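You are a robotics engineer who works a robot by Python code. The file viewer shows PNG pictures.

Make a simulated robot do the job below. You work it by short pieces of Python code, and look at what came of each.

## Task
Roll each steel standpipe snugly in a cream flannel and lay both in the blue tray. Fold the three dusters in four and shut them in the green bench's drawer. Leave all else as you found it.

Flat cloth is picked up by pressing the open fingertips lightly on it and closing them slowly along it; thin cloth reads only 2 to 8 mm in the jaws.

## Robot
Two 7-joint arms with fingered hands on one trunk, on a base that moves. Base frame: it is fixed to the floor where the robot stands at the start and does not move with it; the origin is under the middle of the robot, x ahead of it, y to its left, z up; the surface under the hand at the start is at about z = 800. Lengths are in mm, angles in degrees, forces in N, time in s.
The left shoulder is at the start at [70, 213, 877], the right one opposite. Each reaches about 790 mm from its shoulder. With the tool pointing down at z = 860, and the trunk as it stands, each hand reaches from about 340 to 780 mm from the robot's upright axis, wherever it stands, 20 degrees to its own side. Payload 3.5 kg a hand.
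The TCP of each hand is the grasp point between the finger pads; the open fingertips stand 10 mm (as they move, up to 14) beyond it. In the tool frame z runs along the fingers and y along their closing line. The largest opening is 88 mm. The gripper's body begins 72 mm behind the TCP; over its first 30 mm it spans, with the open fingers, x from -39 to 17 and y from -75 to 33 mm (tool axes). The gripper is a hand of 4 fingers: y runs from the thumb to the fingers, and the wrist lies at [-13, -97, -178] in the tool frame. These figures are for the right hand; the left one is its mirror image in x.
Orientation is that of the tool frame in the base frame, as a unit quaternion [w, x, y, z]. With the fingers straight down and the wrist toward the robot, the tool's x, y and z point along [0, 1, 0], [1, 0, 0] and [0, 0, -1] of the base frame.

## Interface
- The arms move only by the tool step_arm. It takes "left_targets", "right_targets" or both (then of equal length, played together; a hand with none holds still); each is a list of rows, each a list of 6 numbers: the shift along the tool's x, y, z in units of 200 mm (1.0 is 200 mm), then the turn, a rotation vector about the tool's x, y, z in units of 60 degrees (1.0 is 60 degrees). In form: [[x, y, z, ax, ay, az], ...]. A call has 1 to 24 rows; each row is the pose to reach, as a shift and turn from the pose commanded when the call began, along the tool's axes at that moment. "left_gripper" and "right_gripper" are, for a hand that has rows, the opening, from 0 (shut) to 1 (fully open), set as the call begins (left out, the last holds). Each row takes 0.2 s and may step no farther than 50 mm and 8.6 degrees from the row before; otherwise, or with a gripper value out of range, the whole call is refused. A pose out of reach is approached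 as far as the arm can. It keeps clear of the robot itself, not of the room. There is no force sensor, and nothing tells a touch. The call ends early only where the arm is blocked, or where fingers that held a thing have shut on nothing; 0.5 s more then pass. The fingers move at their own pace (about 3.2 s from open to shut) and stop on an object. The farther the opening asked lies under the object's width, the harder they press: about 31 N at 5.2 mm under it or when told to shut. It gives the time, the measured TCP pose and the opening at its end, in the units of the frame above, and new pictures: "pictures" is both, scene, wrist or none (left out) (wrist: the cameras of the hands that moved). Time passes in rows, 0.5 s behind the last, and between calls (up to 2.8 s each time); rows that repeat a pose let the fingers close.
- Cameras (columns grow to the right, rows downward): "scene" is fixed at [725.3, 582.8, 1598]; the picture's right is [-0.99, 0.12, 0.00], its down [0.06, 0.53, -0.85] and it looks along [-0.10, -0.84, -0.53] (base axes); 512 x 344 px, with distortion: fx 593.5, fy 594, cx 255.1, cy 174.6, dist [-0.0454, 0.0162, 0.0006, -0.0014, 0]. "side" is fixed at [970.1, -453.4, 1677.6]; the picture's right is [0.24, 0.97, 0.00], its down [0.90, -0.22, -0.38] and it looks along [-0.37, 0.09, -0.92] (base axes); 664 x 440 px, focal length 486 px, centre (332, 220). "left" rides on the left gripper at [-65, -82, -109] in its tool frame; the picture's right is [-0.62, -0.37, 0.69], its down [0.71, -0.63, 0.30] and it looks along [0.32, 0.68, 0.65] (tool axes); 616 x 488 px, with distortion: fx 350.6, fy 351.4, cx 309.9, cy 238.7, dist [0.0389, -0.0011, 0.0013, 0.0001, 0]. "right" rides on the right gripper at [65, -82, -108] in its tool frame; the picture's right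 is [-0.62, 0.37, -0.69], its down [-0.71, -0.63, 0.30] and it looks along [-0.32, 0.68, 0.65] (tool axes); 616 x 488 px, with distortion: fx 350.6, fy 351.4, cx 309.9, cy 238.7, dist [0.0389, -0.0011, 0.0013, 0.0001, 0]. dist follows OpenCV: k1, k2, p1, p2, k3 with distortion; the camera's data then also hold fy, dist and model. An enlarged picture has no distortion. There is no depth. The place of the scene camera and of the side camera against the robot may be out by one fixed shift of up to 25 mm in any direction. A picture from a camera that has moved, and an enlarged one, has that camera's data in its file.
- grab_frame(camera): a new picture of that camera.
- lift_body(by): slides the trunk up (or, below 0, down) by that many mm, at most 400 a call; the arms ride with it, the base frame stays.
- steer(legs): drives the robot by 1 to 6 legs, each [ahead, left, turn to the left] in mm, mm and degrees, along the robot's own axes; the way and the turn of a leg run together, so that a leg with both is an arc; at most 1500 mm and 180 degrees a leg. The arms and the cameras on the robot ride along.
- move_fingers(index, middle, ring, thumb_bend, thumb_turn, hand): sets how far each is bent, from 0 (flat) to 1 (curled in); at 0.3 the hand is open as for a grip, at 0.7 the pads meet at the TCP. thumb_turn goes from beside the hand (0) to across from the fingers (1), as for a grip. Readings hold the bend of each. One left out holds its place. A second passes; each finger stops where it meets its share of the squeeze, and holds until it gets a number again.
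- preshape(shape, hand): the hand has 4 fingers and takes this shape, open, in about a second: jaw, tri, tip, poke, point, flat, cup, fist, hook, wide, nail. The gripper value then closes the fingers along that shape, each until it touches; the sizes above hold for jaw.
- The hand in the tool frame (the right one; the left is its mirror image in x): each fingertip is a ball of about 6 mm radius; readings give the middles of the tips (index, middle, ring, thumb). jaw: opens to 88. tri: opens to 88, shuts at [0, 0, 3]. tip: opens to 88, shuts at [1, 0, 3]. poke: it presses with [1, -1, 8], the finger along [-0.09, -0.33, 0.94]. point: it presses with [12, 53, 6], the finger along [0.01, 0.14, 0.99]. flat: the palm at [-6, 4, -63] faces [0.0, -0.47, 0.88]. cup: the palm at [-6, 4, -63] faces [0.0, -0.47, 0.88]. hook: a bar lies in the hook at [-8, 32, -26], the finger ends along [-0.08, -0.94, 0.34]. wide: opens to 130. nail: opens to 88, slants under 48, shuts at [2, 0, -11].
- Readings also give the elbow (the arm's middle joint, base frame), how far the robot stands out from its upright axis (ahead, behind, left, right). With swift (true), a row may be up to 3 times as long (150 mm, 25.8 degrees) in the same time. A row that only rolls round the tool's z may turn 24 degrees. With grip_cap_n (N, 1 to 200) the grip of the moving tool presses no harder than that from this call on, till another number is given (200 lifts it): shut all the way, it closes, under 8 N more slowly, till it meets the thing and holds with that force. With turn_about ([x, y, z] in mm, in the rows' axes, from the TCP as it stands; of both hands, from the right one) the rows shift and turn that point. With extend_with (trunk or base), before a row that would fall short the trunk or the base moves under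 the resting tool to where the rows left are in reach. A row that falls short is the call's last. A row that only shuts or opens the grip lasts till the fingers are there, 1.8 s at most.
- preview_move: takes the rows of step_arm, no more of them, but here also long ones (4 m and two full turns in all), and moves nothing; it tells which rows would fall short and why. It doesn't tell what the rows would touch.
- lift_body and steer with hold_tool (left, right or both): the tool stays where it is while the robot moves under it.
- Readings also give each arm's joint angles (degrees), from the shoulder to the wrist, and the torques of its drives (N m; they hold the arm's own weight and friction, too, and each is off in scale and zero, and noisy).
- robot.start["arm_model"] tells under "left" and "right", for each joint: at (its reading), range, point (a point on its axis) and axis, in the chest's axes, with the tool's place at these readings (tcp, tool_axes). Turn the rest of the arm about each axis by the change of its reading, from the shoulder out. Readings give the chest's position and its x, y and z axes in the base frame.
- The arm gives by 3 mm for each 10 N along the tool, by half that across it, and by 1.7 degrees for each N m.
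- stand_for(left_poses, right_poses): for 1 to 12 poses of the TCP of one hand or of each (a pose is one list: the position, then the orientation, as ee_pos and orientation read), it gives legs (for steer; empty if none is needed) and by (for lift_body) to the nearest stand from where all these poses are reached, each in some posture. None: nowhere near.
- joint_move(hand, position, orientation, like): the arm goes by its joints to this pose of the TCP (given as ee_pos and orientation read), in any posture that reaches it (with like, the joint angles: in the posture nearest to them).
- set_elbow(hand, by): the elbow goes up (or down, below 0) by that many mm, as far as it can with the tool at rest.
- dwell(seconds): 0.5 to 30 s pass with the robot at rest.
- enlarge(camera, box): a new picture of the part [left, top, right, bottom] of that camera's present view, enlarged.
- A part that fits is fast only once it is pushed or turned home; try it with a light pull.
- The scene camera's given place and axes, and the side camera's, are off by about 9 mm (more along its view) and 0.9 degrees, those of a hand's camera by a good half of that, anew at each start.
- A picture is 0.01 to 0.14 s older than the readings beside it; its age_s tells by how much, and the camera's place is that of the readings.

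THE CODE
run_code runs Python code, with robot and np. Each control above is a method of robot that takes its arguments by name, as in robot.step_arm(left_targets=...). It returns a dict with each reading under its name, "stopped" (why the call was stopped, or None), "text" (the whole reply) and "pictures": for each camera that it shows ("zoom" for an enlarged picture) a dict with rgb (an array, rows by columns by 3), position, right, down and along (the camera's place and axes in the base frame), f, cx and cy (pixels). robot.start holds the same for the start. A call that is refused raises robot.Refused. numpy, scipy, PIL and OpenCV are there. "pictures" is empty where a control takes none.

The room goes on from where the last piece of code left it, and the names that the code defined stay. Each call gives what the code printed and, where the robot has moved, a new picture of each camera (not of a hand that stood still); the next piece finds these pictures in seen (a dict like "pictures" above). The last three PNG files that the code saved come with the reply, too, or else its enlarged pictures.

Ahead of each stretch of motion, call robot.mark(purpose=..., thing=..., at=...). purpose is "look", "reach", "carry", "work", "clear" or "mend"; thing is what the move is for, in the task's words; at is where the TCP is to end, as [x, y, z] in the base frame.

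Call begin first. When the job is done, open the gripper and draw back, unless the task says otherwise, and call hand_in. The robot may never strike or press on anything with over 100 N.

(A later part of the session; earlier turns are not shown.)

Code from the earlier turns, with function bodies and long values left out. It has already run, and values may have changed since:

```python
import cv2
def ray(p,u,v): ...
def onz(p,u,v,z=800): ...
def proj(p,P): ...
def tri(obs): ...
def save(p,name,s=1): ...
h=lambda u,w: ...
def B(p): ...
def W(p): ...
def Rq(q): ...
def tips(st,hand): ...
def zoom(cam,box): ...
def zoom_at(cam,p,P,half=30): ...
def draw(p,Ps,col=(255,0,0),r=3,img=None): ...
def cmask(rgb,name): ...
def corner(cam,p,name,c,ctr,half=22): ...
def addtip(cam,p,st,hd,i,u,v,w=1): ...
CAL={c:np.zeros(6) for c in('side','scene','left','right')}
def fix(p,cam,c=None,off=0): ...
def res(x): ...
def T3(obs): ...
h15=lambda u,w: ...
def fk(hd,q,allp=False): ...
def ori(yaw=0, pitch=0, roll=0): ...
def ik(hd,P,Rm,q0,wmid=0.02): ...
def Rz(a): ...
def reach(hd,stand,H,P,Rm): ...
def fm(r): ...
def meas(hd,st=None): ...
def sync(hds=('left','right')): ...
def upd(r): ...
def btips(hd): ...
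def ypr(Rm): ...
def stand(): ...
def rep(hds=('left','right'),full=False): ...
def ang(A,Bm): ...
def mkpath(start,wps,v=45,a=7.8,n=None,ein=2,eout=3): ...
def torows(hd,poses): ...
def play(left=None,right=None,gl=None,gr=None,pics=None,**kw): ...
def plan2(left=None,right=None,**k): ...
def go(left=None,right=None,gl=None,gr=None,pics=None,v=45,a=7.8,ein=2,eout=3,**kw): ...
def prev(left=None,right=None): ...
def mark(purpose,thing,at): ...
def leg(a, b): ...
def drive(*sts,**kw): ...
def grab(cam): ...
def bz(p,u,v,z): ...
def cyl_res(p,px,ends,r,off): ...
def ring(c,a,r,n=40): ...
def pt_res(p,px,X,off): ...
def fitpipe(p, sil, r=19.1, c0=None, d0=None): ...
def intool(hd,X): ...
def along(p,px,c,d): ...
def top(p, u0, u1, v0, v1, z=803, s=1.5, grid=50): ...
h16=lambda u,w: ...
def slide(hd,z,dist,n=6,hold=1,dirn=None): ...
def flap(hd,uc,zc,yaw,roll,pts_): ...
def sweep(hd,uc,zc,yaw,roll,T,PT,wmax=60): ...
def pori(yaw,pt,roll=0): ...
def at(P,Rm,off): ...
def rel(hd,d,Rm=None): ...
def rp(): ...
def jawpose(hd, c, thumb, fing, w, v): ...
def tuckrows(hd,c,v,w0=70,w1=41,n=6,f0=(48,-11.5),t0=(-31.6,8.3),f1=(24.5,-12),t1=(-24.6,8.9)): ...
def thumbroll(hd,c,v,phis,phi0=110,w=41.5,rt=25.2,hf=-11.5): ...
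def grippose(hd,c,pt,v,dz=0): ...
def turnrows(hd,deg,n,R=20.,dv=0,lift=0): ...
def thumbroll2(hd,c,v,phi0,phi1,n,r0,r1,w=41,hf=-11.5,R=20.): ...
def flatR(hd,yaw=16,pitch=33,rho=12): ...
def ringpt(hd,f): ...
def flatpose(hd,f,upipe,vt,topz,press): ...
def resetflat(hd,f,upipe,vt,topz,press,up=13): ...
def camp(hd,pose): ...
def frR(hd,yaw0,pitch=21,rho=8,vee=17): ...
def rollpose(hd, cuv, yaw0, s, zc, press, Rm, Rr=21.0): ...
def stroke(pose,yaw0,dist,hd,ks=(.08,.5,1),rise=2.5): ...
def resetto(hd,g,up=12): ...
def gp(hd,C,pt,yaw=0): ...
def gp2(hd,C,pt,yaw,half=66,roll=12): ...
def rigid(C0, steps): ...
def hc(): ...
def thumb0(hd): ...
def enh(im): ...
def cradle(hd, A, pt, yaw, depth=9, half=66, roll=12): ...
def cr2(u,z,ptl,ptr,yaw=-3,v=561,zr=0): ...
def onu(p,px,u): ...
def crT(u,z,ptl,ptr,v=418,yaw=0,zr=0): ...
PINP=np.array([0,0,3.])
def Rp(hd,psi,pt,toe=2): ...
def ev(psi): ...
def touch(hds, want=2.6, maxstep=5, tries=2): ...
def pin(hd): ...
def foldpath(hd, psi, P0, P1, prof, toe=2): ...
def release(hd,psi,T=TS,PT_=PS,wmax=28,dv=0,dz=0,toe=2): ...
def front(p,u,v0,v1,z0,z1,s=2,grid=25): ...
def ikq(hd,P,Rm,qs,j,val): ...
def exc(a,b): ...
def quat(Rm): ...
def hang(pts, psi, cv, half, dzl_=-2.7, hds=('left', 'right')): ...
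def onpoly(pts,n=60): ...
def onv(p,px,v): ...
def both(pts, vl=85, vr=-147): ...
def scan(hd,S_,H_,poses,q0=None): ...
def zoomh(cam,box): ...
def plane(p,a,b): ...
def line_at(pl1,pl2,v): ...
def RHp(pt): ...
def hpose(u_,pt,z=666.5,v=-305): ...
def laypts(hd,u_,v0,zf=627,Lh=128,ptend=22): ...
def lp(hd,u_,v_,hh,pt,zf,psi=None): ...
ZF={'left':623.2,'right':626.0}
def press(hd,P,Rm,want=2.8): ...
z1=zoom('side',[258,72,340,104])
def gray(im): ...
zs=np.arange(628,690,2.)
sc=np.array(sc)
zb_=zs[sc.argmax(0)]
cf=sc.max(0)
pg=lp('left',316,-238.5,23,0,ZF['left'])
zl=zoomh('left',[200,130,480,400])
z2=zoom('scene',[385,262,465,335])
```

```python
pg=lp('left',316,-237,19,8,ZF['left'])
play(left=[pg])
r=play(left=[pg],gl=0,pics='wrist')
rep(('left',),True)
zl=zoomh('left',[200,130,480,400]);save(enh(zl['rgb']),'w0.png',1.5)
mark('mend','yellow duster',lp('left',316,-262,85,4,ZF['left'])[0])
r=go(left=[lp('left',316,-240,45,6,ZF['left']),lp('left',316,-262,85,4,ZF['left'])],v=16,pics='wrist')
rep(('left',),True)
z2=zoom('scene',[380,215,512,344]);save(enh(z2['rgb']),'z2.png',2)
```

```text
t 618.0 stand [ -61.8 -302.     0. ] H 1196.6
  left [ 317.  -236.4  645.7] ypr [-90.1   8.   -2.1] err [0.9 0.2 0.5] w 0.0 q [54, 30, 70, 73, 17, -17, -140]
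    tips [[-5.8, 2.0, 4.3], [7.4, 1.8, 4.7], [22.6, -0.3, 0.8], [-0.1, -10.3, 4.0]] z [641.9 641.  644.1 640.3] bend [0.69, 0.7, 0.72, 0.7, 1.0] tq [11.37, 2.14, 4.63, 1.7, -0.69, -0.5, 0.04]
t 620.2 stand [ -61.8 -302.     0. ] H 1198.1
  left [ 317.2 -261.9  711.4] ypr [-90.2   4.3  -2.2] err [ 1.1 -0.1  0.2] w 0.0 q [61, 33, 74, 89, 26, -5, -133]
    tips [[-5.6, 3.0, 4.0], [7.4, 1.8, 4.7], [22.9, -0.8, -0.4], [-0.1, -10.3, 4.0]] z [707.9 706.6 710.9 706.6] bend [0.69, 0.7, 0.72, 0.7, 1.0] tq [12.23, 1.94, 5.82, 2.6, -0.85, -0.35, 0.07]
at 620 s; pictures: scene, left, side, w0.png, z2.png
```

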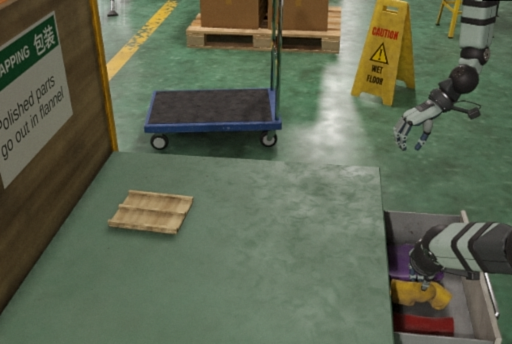

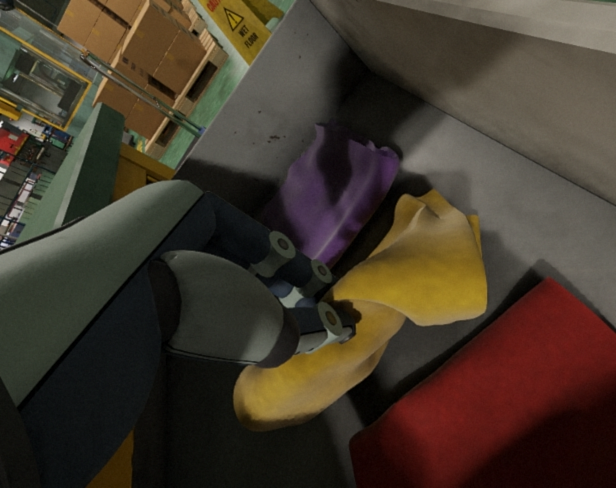

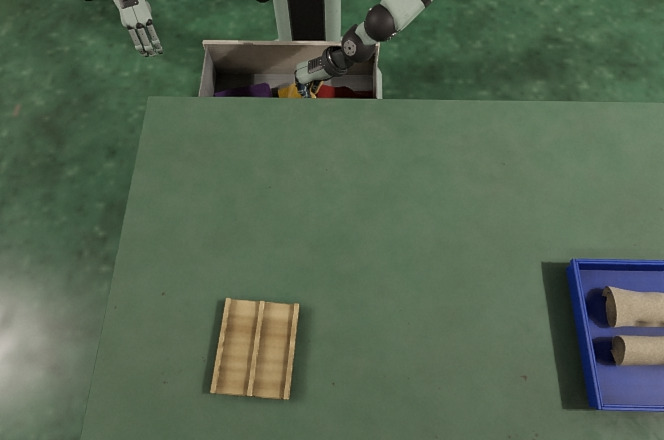

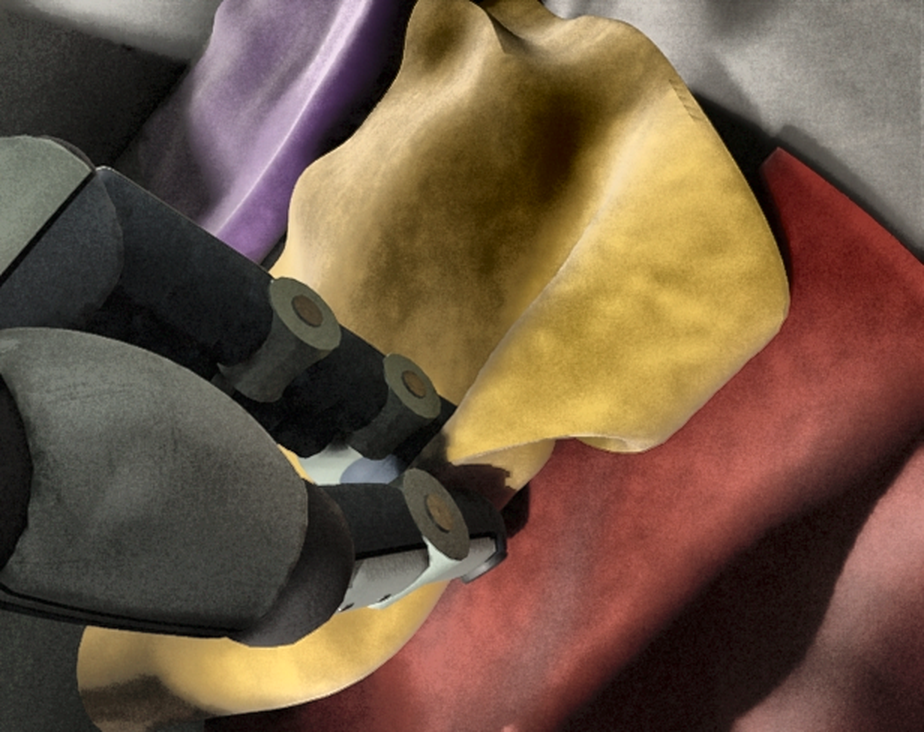

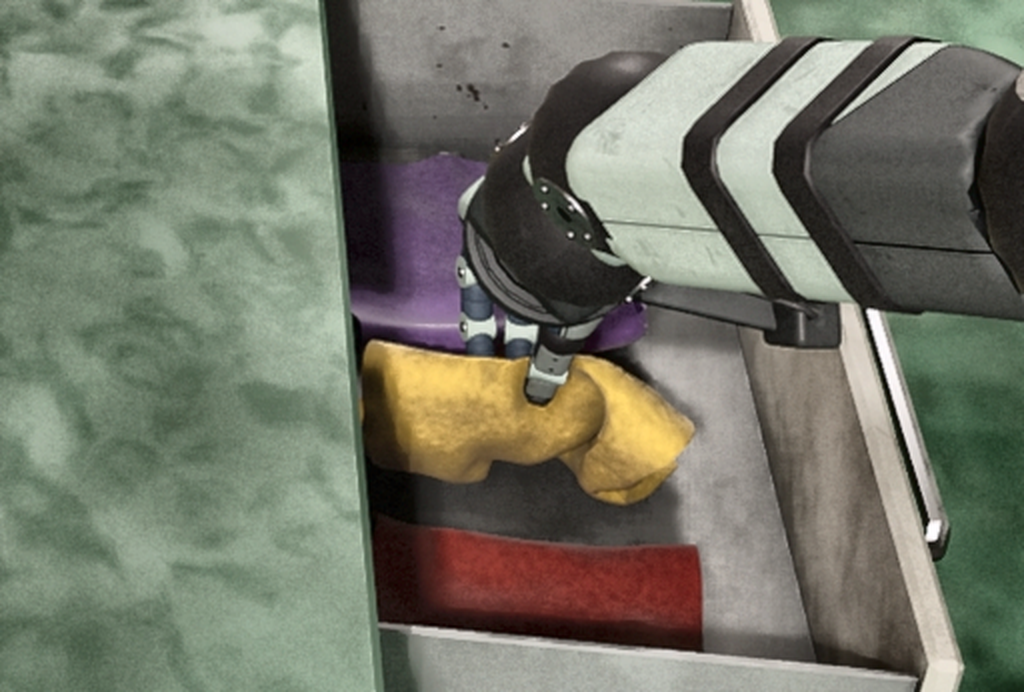

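```python
pg=lp('left',313,-340,185,0,ZF['left'])
mark('mend','yellow duster',pg[0])
r=go(left=[lp('left',315,-300,135,2,ZF['left']),pg],v=22,pics='wrist')
rep(('left',),True)
z2=zoom('scene',[380,200,512,330]);save(enh(z2['rgb']),'z2.png',2)
z1=zoom('side',[220,20,340,104]);save(enh(z1['rgb']),'z1.png',2)
save(enh(r['pictures']['left']['rgb']),'w.png',2)
```

```text
t 622.9 stand [ -61.8 -302.     0. ] H 1197.5
  left [ 313.8 -340.1  810.9] ypr [-90.3   0.2  -2.3] err [ 0.7 -0.1 -0.3] w 0.0 q [72, 24, 80, 101, 40, 5, -112]
    tips [[-5.6, 3.0, 4.0], [7.4, 1.8, 4.7], [22.9, -0.8, -0.4], [-0.1, -10.3, 4.0]] z [807.1 805.9 810.4 806.9] bend [0.69, 0.7, 0.72, 0.7, 1.0] tq [12.53, -0.98, 6.98, 1.61, -1.07, -0.25, -0.01]
at 623 s; pictures: scene, left, side, z2.png, z1.png, w.png
```

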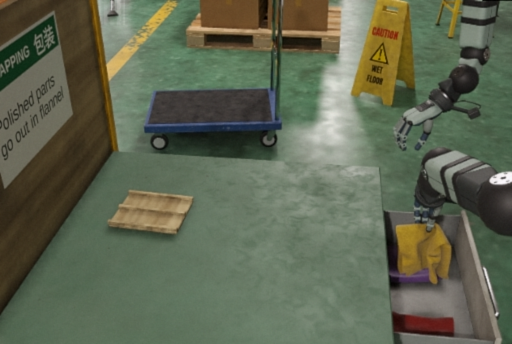

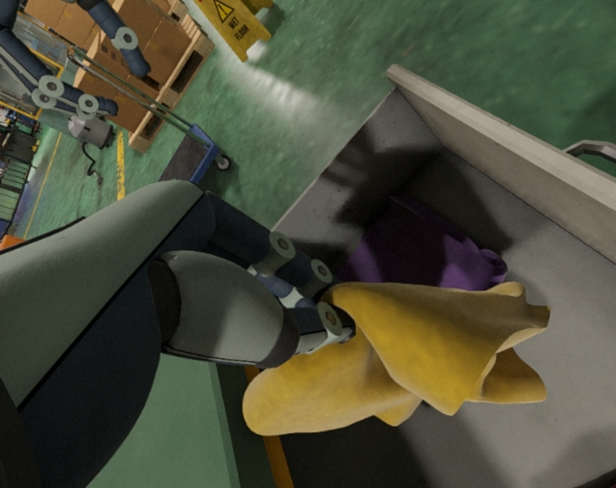

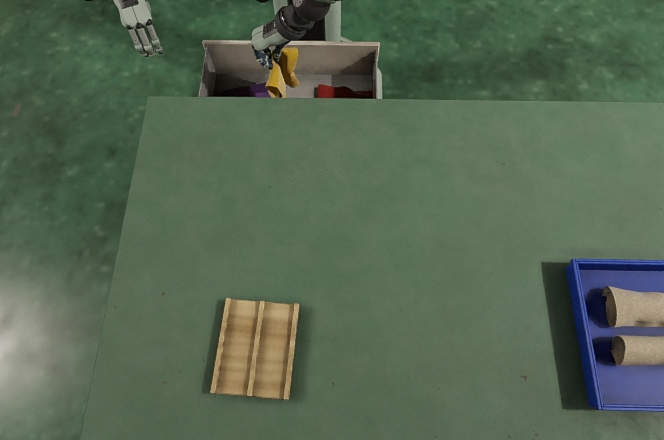

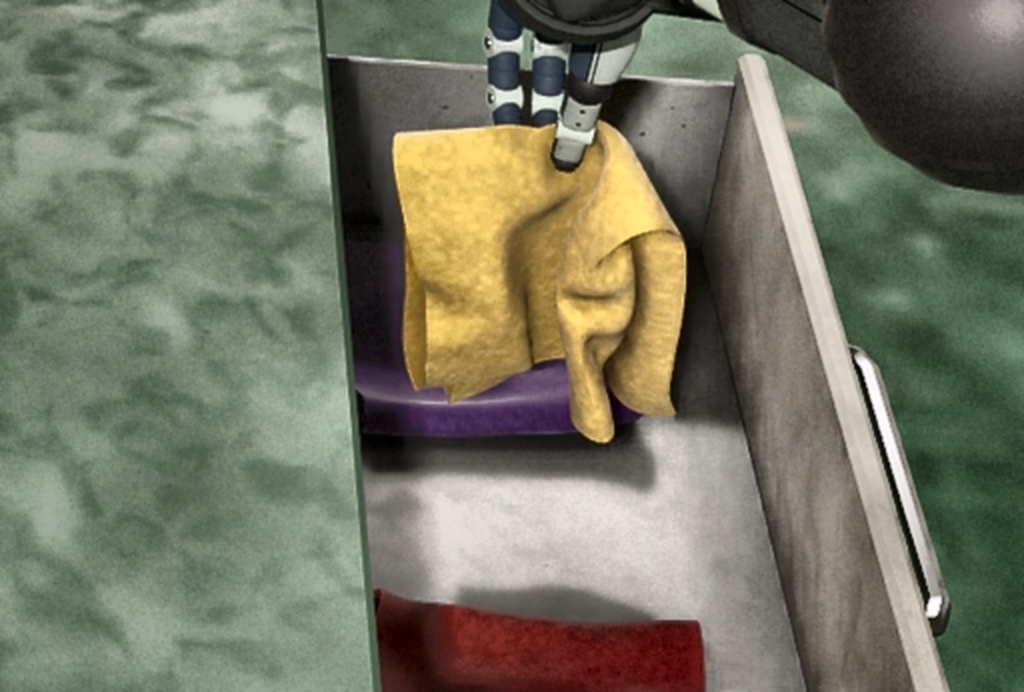

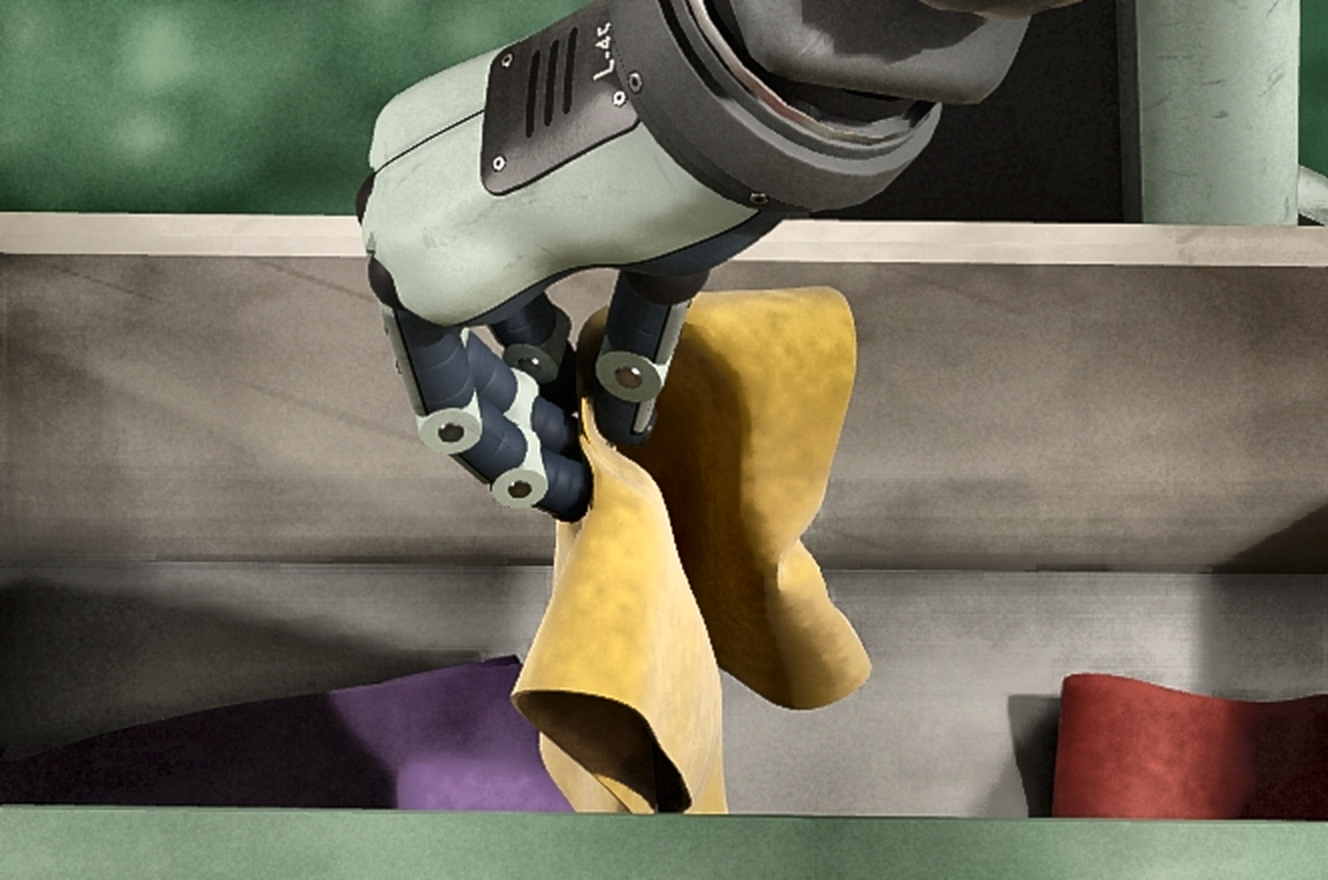

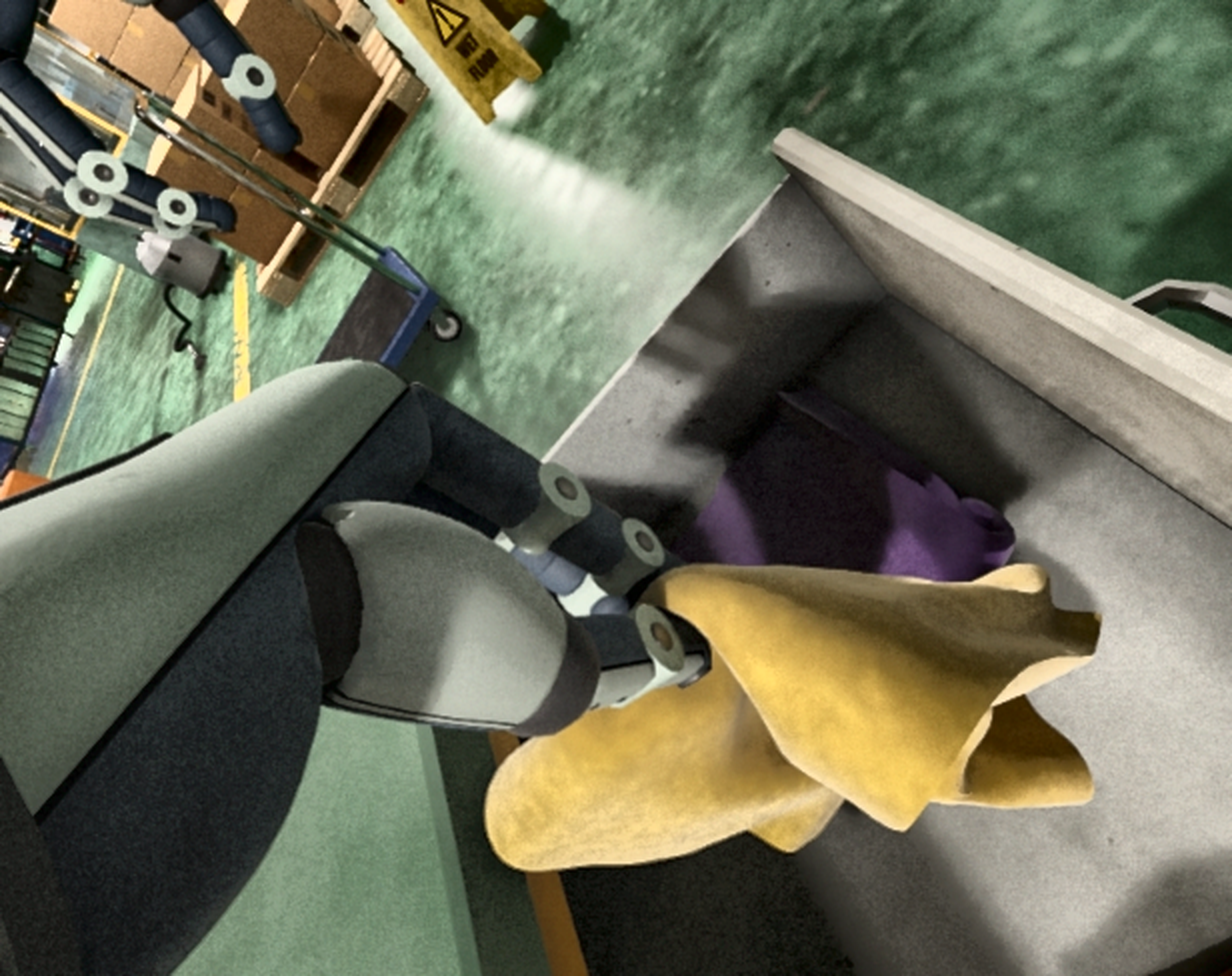

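```python
zf=ZF['left']
wp=[lp('left',313,-292,168,-10,zf),lp('left',313,-268,150,-18,zf)]
wp2=[lp('left',313,-268,135,-18,zf),lp('left',313,-287,117,-18,zf),lp('left',313,-317,93,-18,zf),lp('left',313,-347,64,-18,zf),lp('left',313,-372,43,-18,zf),lp('left',313,-392,34,-18,zf)]
pl=plan2(wp,None,v=22,eout=2,ein=1)
full=pl['left']+mkpath(pl['left'][-1],wp2,v=30,ein=0,eout=0)
t_=robot.preview_move(left_targets=torows('left',full[:24]))['text'];print(t_[:300])
if t_.startswith('every row'):
    mark('mend','yellow duster',wp2[-1][0])
    r=play(pl['left'],None,pics='wrist')
    rep(('left',))
    z2=zoom('scene',[380,215,512,344]);save(enh(z2['rgb']),'z2.png',2)
    z1=zoom('side',[240,20,360,104]);save(enh(z1['rgb']),'z1.png',2)
    save(enh(r['pictures']['left']['rgb']),'w.png',2)
```

```text
every row is in reach
left fingertips at the last pose, as now bent (base frame): [[196.0, -460.0, 656.0], [209.0, -462.0, 654.0], [225.0, -465.0, 660.0], [205.0, -450.0, 659.0]]
t 624.6 stand [ -61.8 -302.     0. ] H 1197.8
  left [ 314.3 -269.1  776.4] ypr [-90.1 -18.1  -1.9] err [ 1.2 -0.2  0.3] w 0.0 q [76, 22, 74, 98, 52, 9, -107]
at 625 s; pictures: scene, left, side, z2.png, z1.png, w.png
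```

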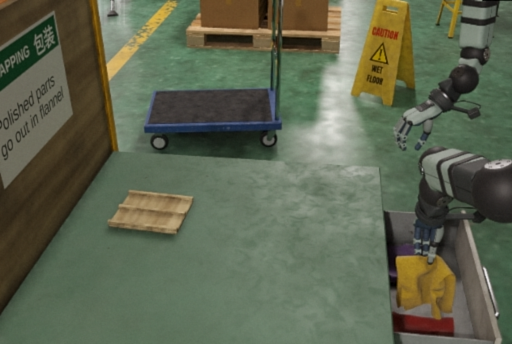

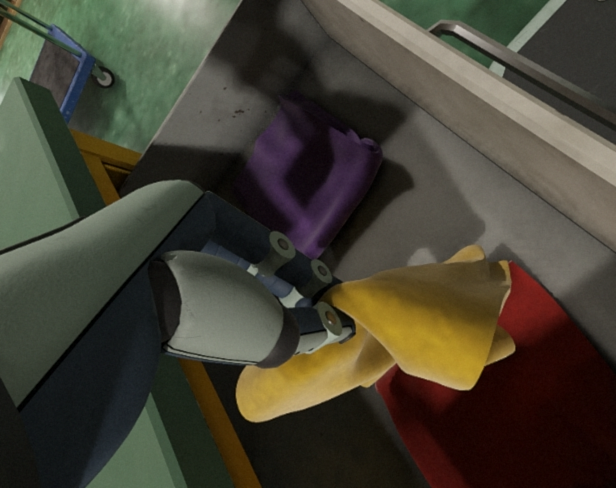

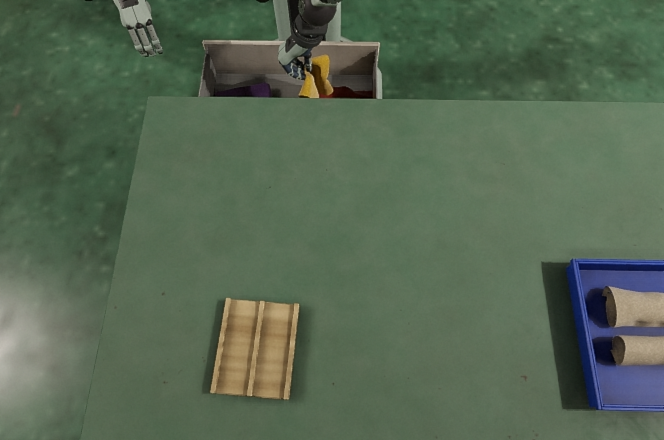

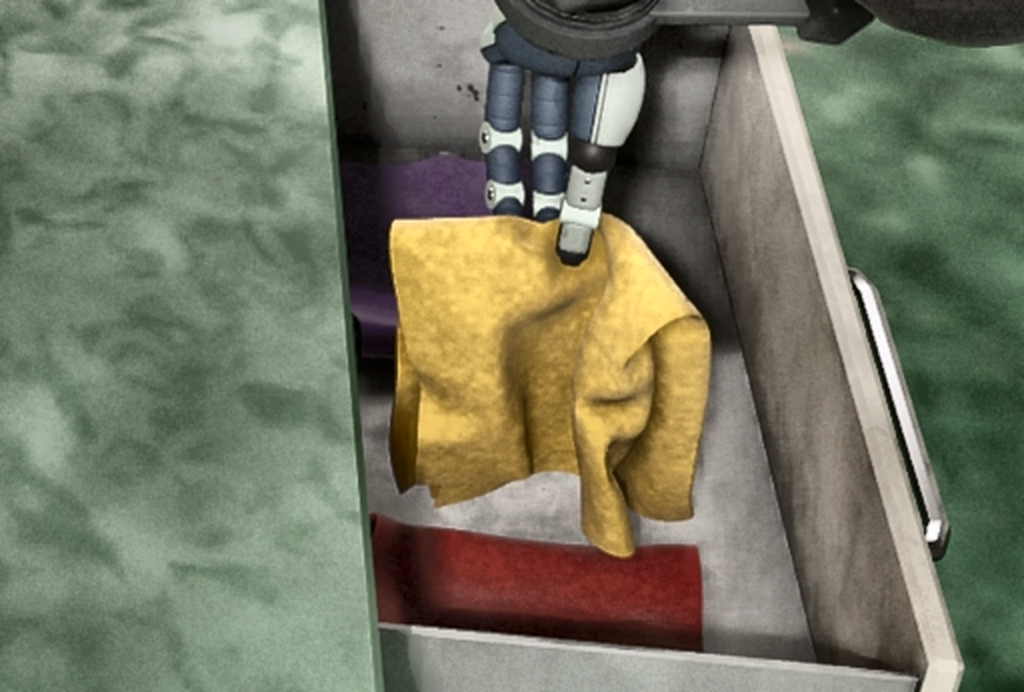

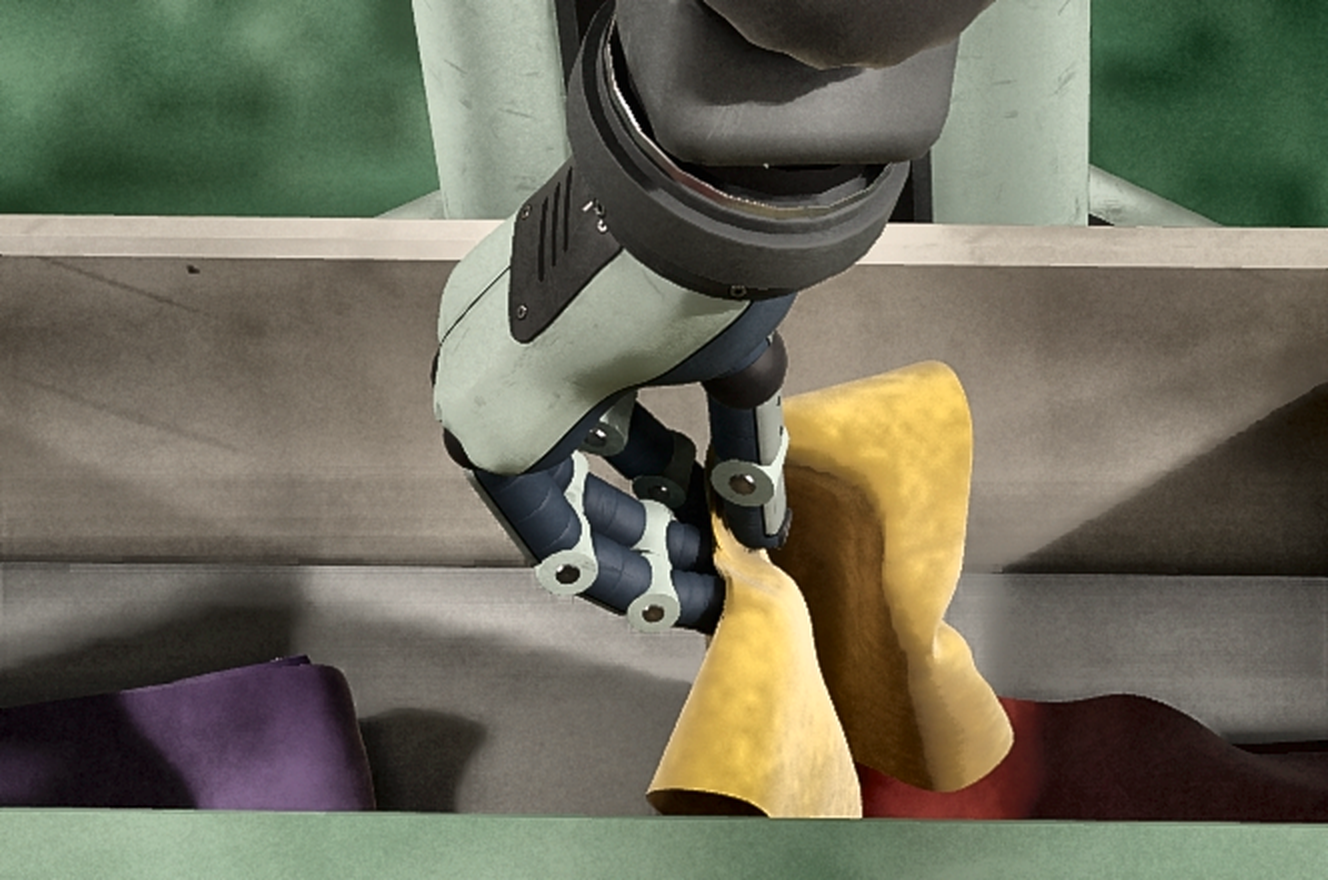

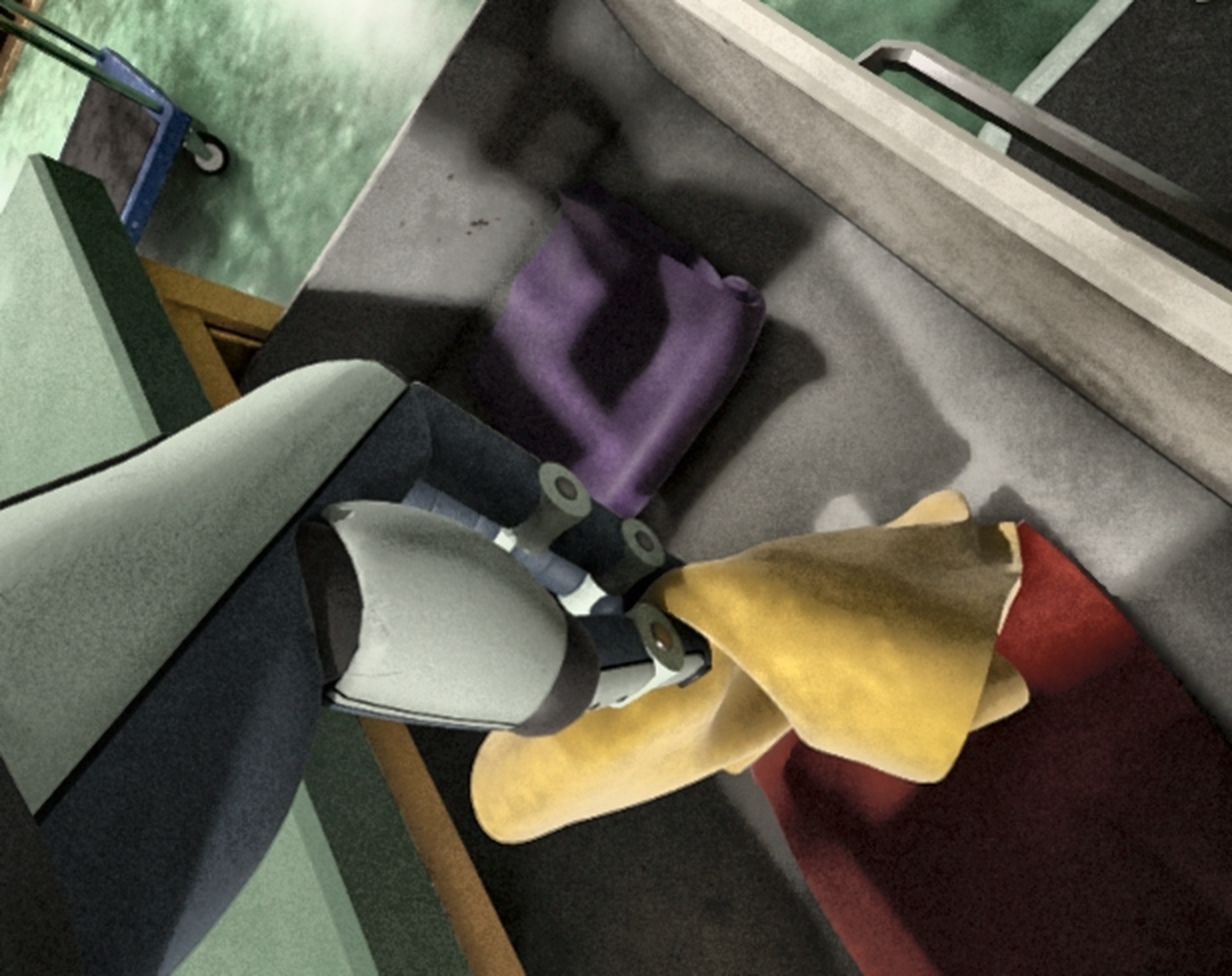

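```python
import inspect
rep(full=True)
zs=zoom('scene',[380,215,512,344]); zd=zoom('side',[200,40,390,110]); gl_=grab('left')
from PIL import Image
Image.fromarray(zs['rgb']).save('/tmp/a.png');Image.fromarray(zd['rgb']).save('/tmp/b.png');Image.fromarray(gl_['rgb']).save('/tmp/c.png')
```

```text
t 624.6 stand [ -61.8 -302.     0. ] H 1197.8
  left [ 314.3 -269.1  776.4] ypr [-90.1 -18.1  -1.9] err [ 1.2 -0.2  0.3] w 0.0 q [76, 22, 74, 98, 52, 9, -107]
    tips [[-5.6, 3.0, 4.0], [7.4, 1.8, 4.7], [22.9, -0.8, -0.4], [-0.1, -10.3, 4.0]] z [771.8 771.1 776.3 775.8] bend [0.7, 0.7, 0.72, 0.7, 1.0] tq [12.58, -0.86, 6.39, 1.16, -0.63, -0.1, -0.01]
  right [ 345.4 -571.   884.9] ypr [20.1 10.1  1.7] err [ 0.4 -1.  -0.1] w 27.2 q [126, 36, -22, 131, -47, 28, -79]
    tips [[4.8, 18.9, 2.1], [-8.2, 19.4, 2.4], [-22.8, 20.3, 0.0], [0.2, -20.1, 2.1]] z [886.3 885.7 887.8 879.3] bend [0.59, 0.58, 0.58, 0.58, 1.0] tq [8.52, -3.62, 1.15, 0.29, -1.08, 0.1, 0.05]
at 625 s; pictures: a.png, b.png, c.png
```

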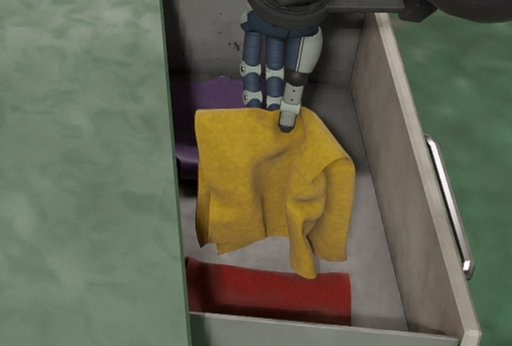

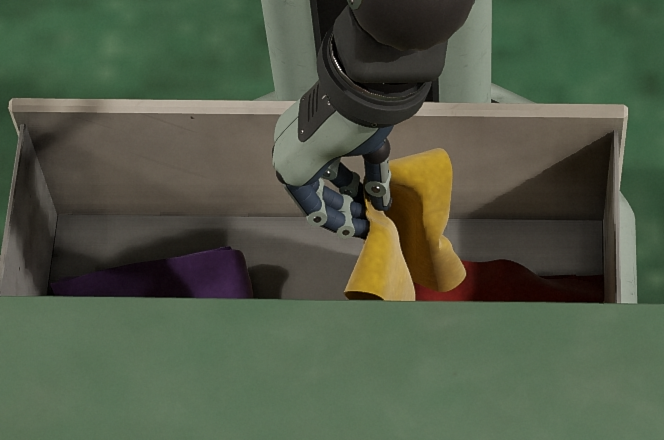

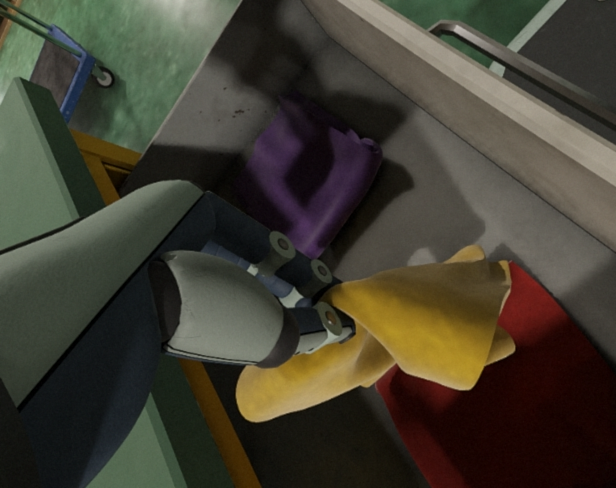

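```python
mark('mend','yellow duster',wp2[-1][0])
go(left=wp2,v=18,ein=1,eout=2)
rep(('left',))
zs=zoom('scene',[380,215,512,344]); zd=zoom('side',[200,40,390,110]); gl_=grab('left')
save(zs,'/tmp/a.png',1.5);save(zd,'/tmp/b.png');save(gl_,'/tmp/c.png',1.3)
```

```text
t 627.8 stand [ -61.8 -302.     0. ] H 1197.7
  left [ 313.8 -392.8  659.7] ypr [-90.2 -18.2  -1.8] err [ 0.7  0.2 -0.4] w 0.0 q [60, -9, 68, 54, 43, 4, -118]
at 628 s; pictures: scene, left, side, a.png, b.png, c.png
```

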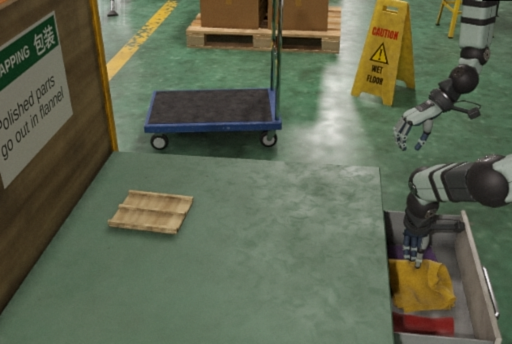

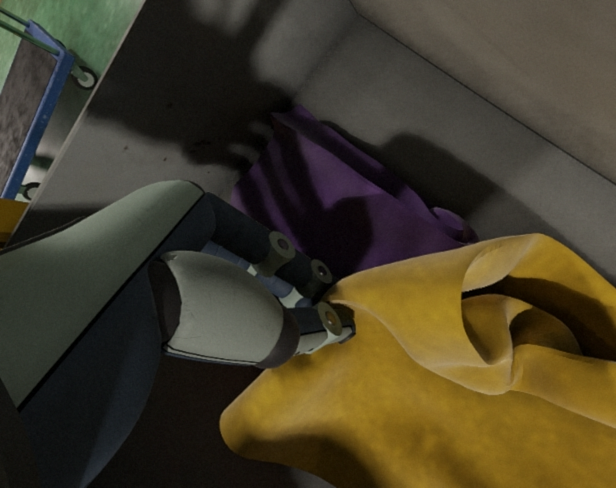

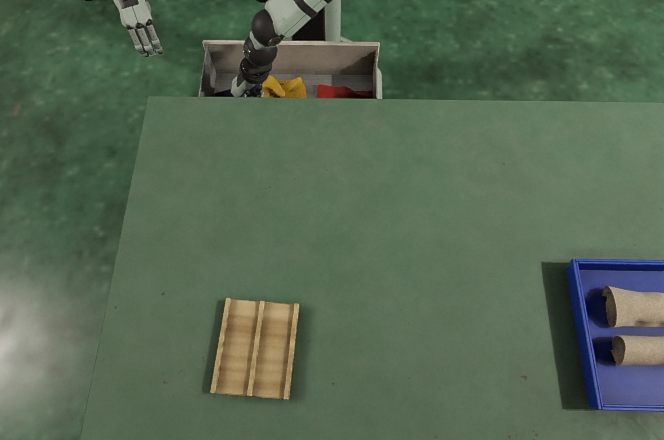

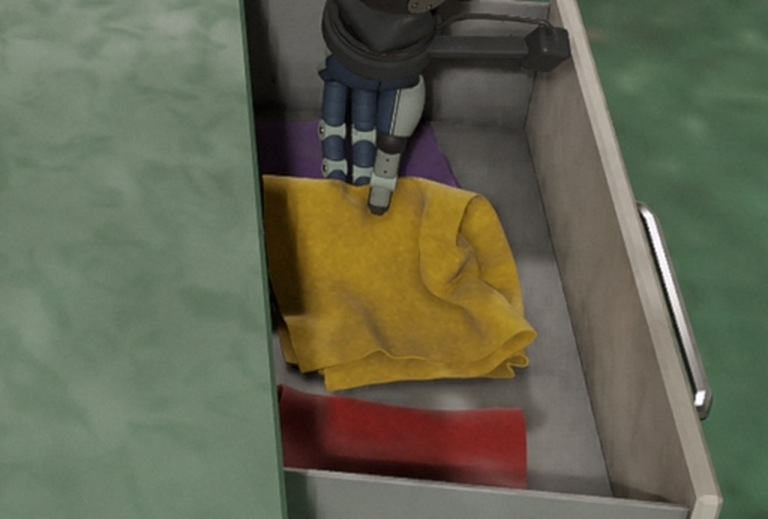

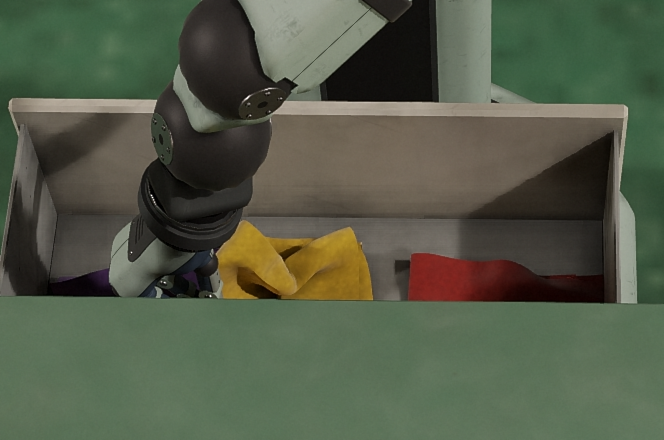

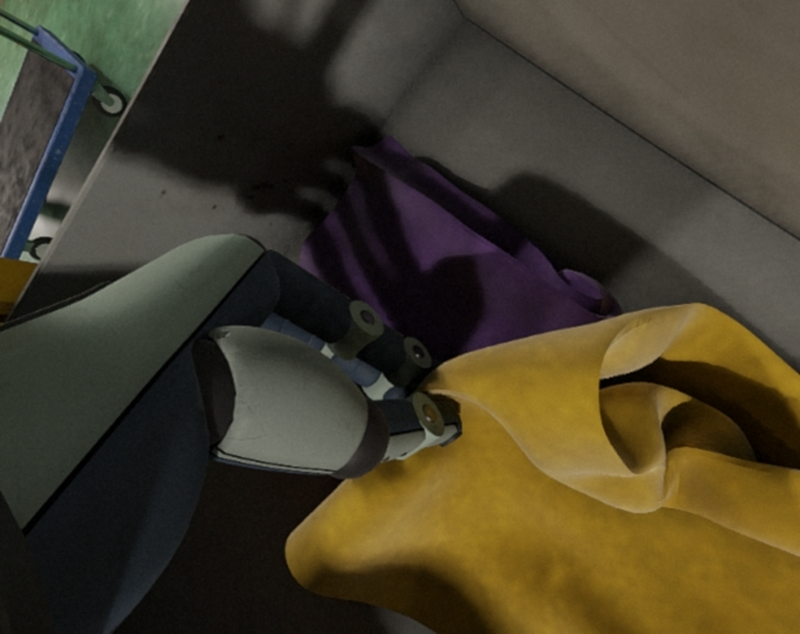

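```python
zs=zoom('scene',[385,245,475,325]); zd=zoom('side',[235,62,325,108]); zl=zoomh('left',[300,200,616,450])
save(enh(zs['rgb']),'/tmp/a.png',2);save(enh(zd['rgb']),'/tmp/b.png',1.5);save(enh(zl['rgb']),'/tmp/c.png',1.5)
print(zs['rgb'].shape,zd['rgb'].shape,zl['rgb'].shape)
print(list(CAL.keys()))
```

```text
(346, 512, 3) (440, 664, 3) (488, 616, 3)
['side', 'scene', 'left', 'right']
at 628 s; pictures: a.png, b.png, c.png
```

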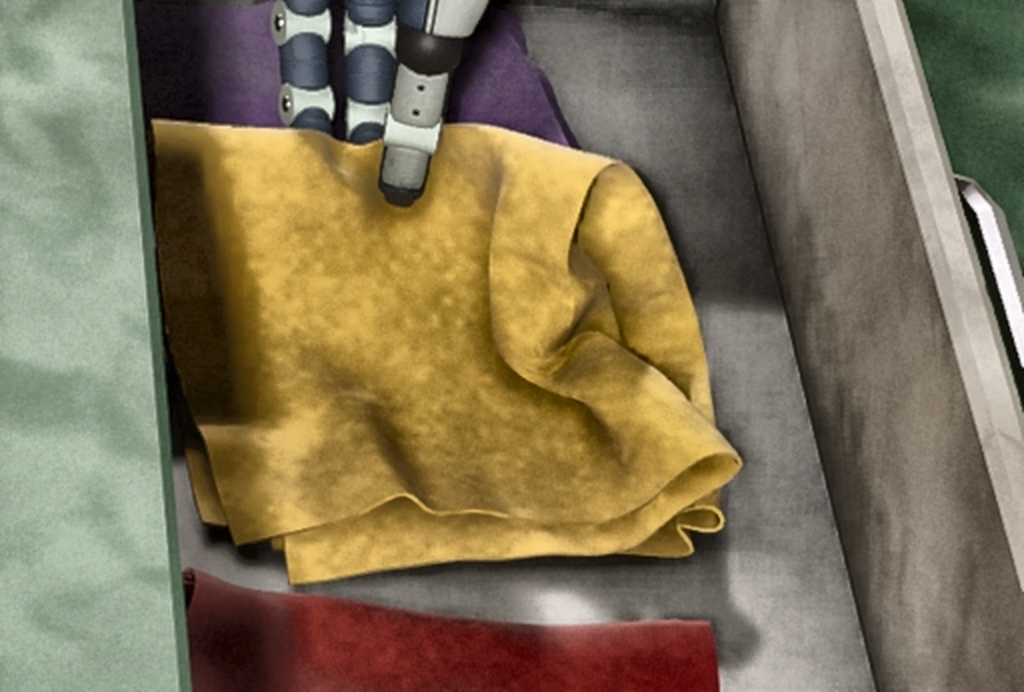

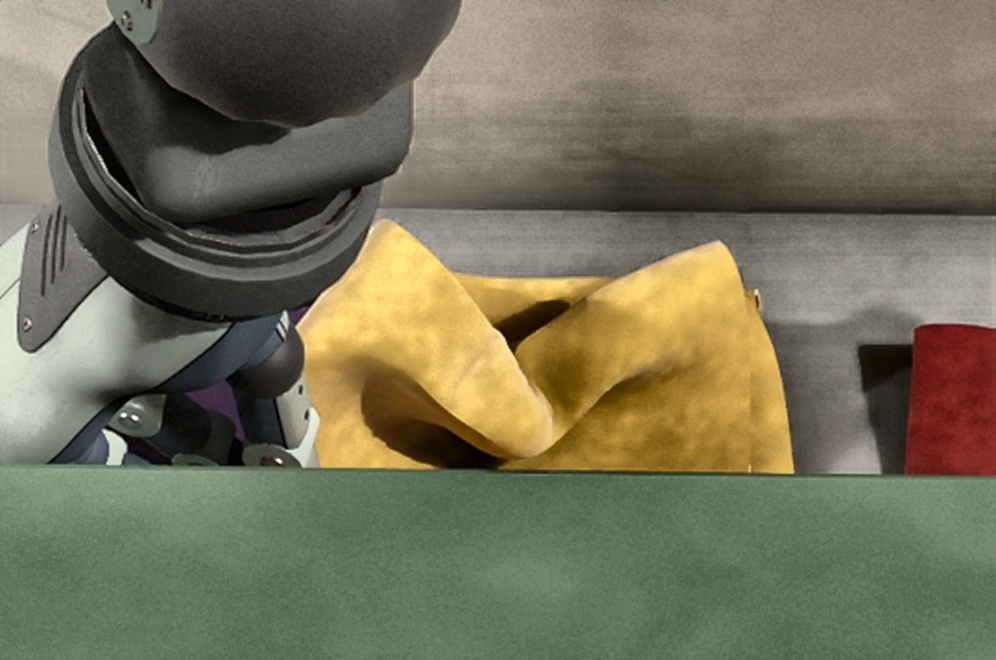

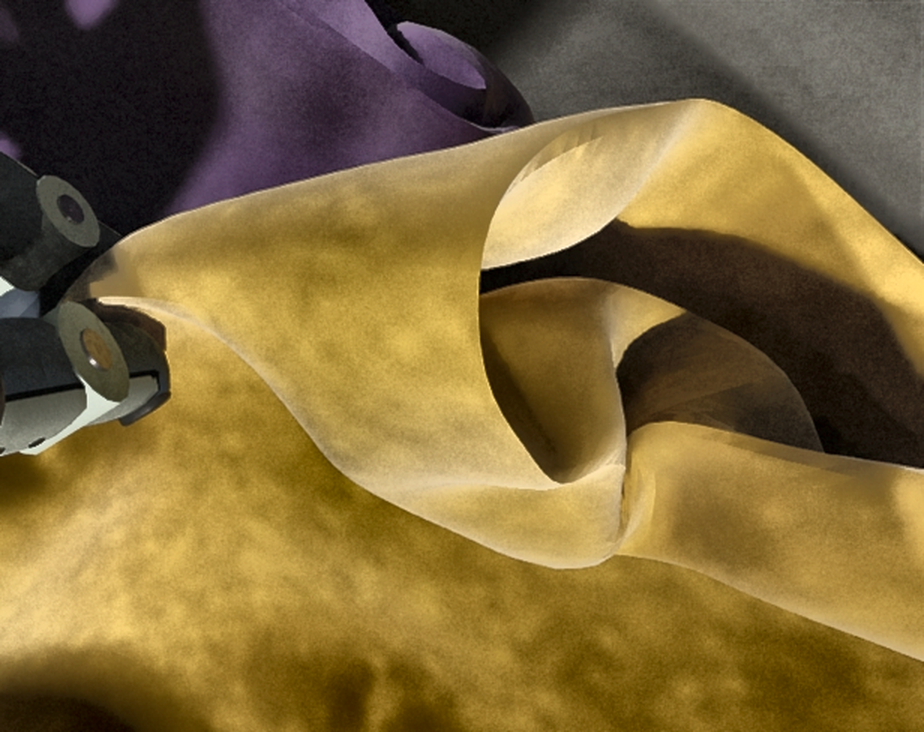

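```python
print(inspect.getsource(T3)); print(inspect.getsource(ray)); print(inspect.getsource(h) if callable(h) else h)
zsf=fix(zs,'scene');zdf=fix(zd,'side')
def tri2(obs):
    A=np.zeros((3,3));b=np.zeros(3)
    for p,px in obs:
        o,e=ray(p,*px);e=e/np.linalg.norm(e);M=np.eye(3)-np.outer(e,e);A+=M;b+=M@o
    X=np.linalg.solve(A,b);res=[np.linalg.norm(np.cross(X-ray(p,*px)[0],ray(p,*px)[1]/np.linalg.norm(ray(p,*px)[1]))) for p,px in obs]
    return np.round(B(X),1),np.round(res,1)
for nm,a,b,c in (('ridge end',(612,163),(385,222),(705,100)),('V apex',(545,370),(535,440),(590,540)),('top corner',(740,460),(722,243),None),('bot corner',(722,520),(757,295),None)):
    obs=[(zsf,np.array(a)/2),(zdf,np.array(b)/1.5)]
    print(nm,tri2(obs), tri2(obs+[(zl,np.array(c)/1.5)]) if c else '')
for nm,a,z in (('ridge far',(155,122),660),('far top corner',(238,542),636),('far bot corner',(203,522),633),('l2 corner',(290,582),634),('red near',(714,622),648),('red far',(186,572),648)):
    print(nm,bz(zsf,a[0]/2,a[1]/2,z))
```

```text
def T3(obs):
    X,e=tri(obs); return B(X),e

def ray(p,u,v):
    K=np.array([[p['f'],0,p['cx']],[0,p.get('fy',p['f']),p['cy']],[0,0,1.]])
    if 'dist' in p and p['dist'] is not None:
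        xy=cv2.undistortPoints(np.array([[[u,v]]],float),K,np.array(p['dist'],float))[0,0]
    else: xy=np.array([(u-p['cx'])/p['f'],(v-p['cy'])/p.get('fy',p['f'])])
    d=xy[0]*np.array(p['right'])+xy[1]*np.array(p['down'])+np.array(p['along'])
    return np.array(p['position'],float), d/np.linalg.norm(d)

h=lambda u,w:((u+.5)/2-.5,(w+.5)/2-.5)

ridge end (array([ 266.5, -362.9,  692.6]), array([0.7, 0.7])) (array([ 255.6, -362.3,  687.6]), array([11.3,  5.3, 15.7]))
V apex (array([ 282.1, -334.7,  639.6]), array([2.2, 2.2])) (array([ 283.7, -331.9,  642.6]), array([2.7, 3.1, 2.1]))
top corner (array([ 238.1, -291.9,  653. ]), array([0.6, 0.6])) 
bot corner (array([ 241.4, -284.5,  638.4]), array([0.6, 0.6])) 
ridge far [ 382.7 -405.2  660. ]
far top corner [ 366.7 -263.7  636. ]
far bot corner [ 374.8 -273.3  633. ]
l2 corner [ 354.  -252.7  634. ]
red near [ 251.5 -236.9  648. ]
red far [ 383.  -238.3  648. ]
at 628 s; pictures: none, as the robot has not moved
```

```python
print([j['range'] for j in robot.start['arm_model']['left']['joints']] if 'joints' in robot.start['arm_model']['left'] else robot.start['arm_model']['left'])
print(PINP)
Ra=Rp('left',-90,-18,0);Rb=Rp('left',-108,-14,0)
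w=[(np.array([313,-392.,664]),Ra),(np.array([308,-389.,684]),Rp('left',-95,-17,0)),(np.array([288,-378.,706]),Rb),(np.array([272,-369.,676]),Rb),(np.array([258,-408.,662]),Rp('left',-95,-18,0))]
print(prev(left=w))
```

```text
{'at': [162.94, -14.21, 64.89, 63.18, 76.38, -45.98, -14.51], 'range': [[-66.0, 170.0], [-23.0, 147.0], [-147.0, 147.0], [2.0, 144.0], [-84.0, 84.0], [-115.0, 115.0], [-172.0, 172.0]], 'point': [[68.5, 146.9, 0.0], [68.5, 214.4, -0.1], [93.5, 192.8, 82.0], [161.8, 117.0, 264.0], [260.3, -75.9, 318.8], [330.7, -62.2, 309.2], [364.0, -62.1, 265.5]], 'axis': [[0.0, -1.0, 0.0017], [-0.9565, 0.0005, 0.2917], [-0.2828, 0.2439, -0.9277], [0.8965, 0.4111, -0.1652], [0.0985, 0.1787, 0.979], [0.2086, -0.9656, 0.1553], [-0.6053, -0.0028, 0.796]], 'slides': [False, False, False, False, False, False, False], 'tcp': [428.5, -74.6, 131.9], 'tool_axes': [[-0.0094, 0.9999, -0.0037], [0.9999, 0.0095, 0.0044], [0.0044, -0.0036, -1.0]]}
[0. 0. 3.]
every row is in reach
left fingertips at the last pose, as now bent (base frame): [[139.0, -460.0, 658.0], [152.0, -463.0, 656.0], [168.0, -467.0, 662.0], [149.0, -450.0, 661.0]]
None
at 628 s; pictures: scene, side
```

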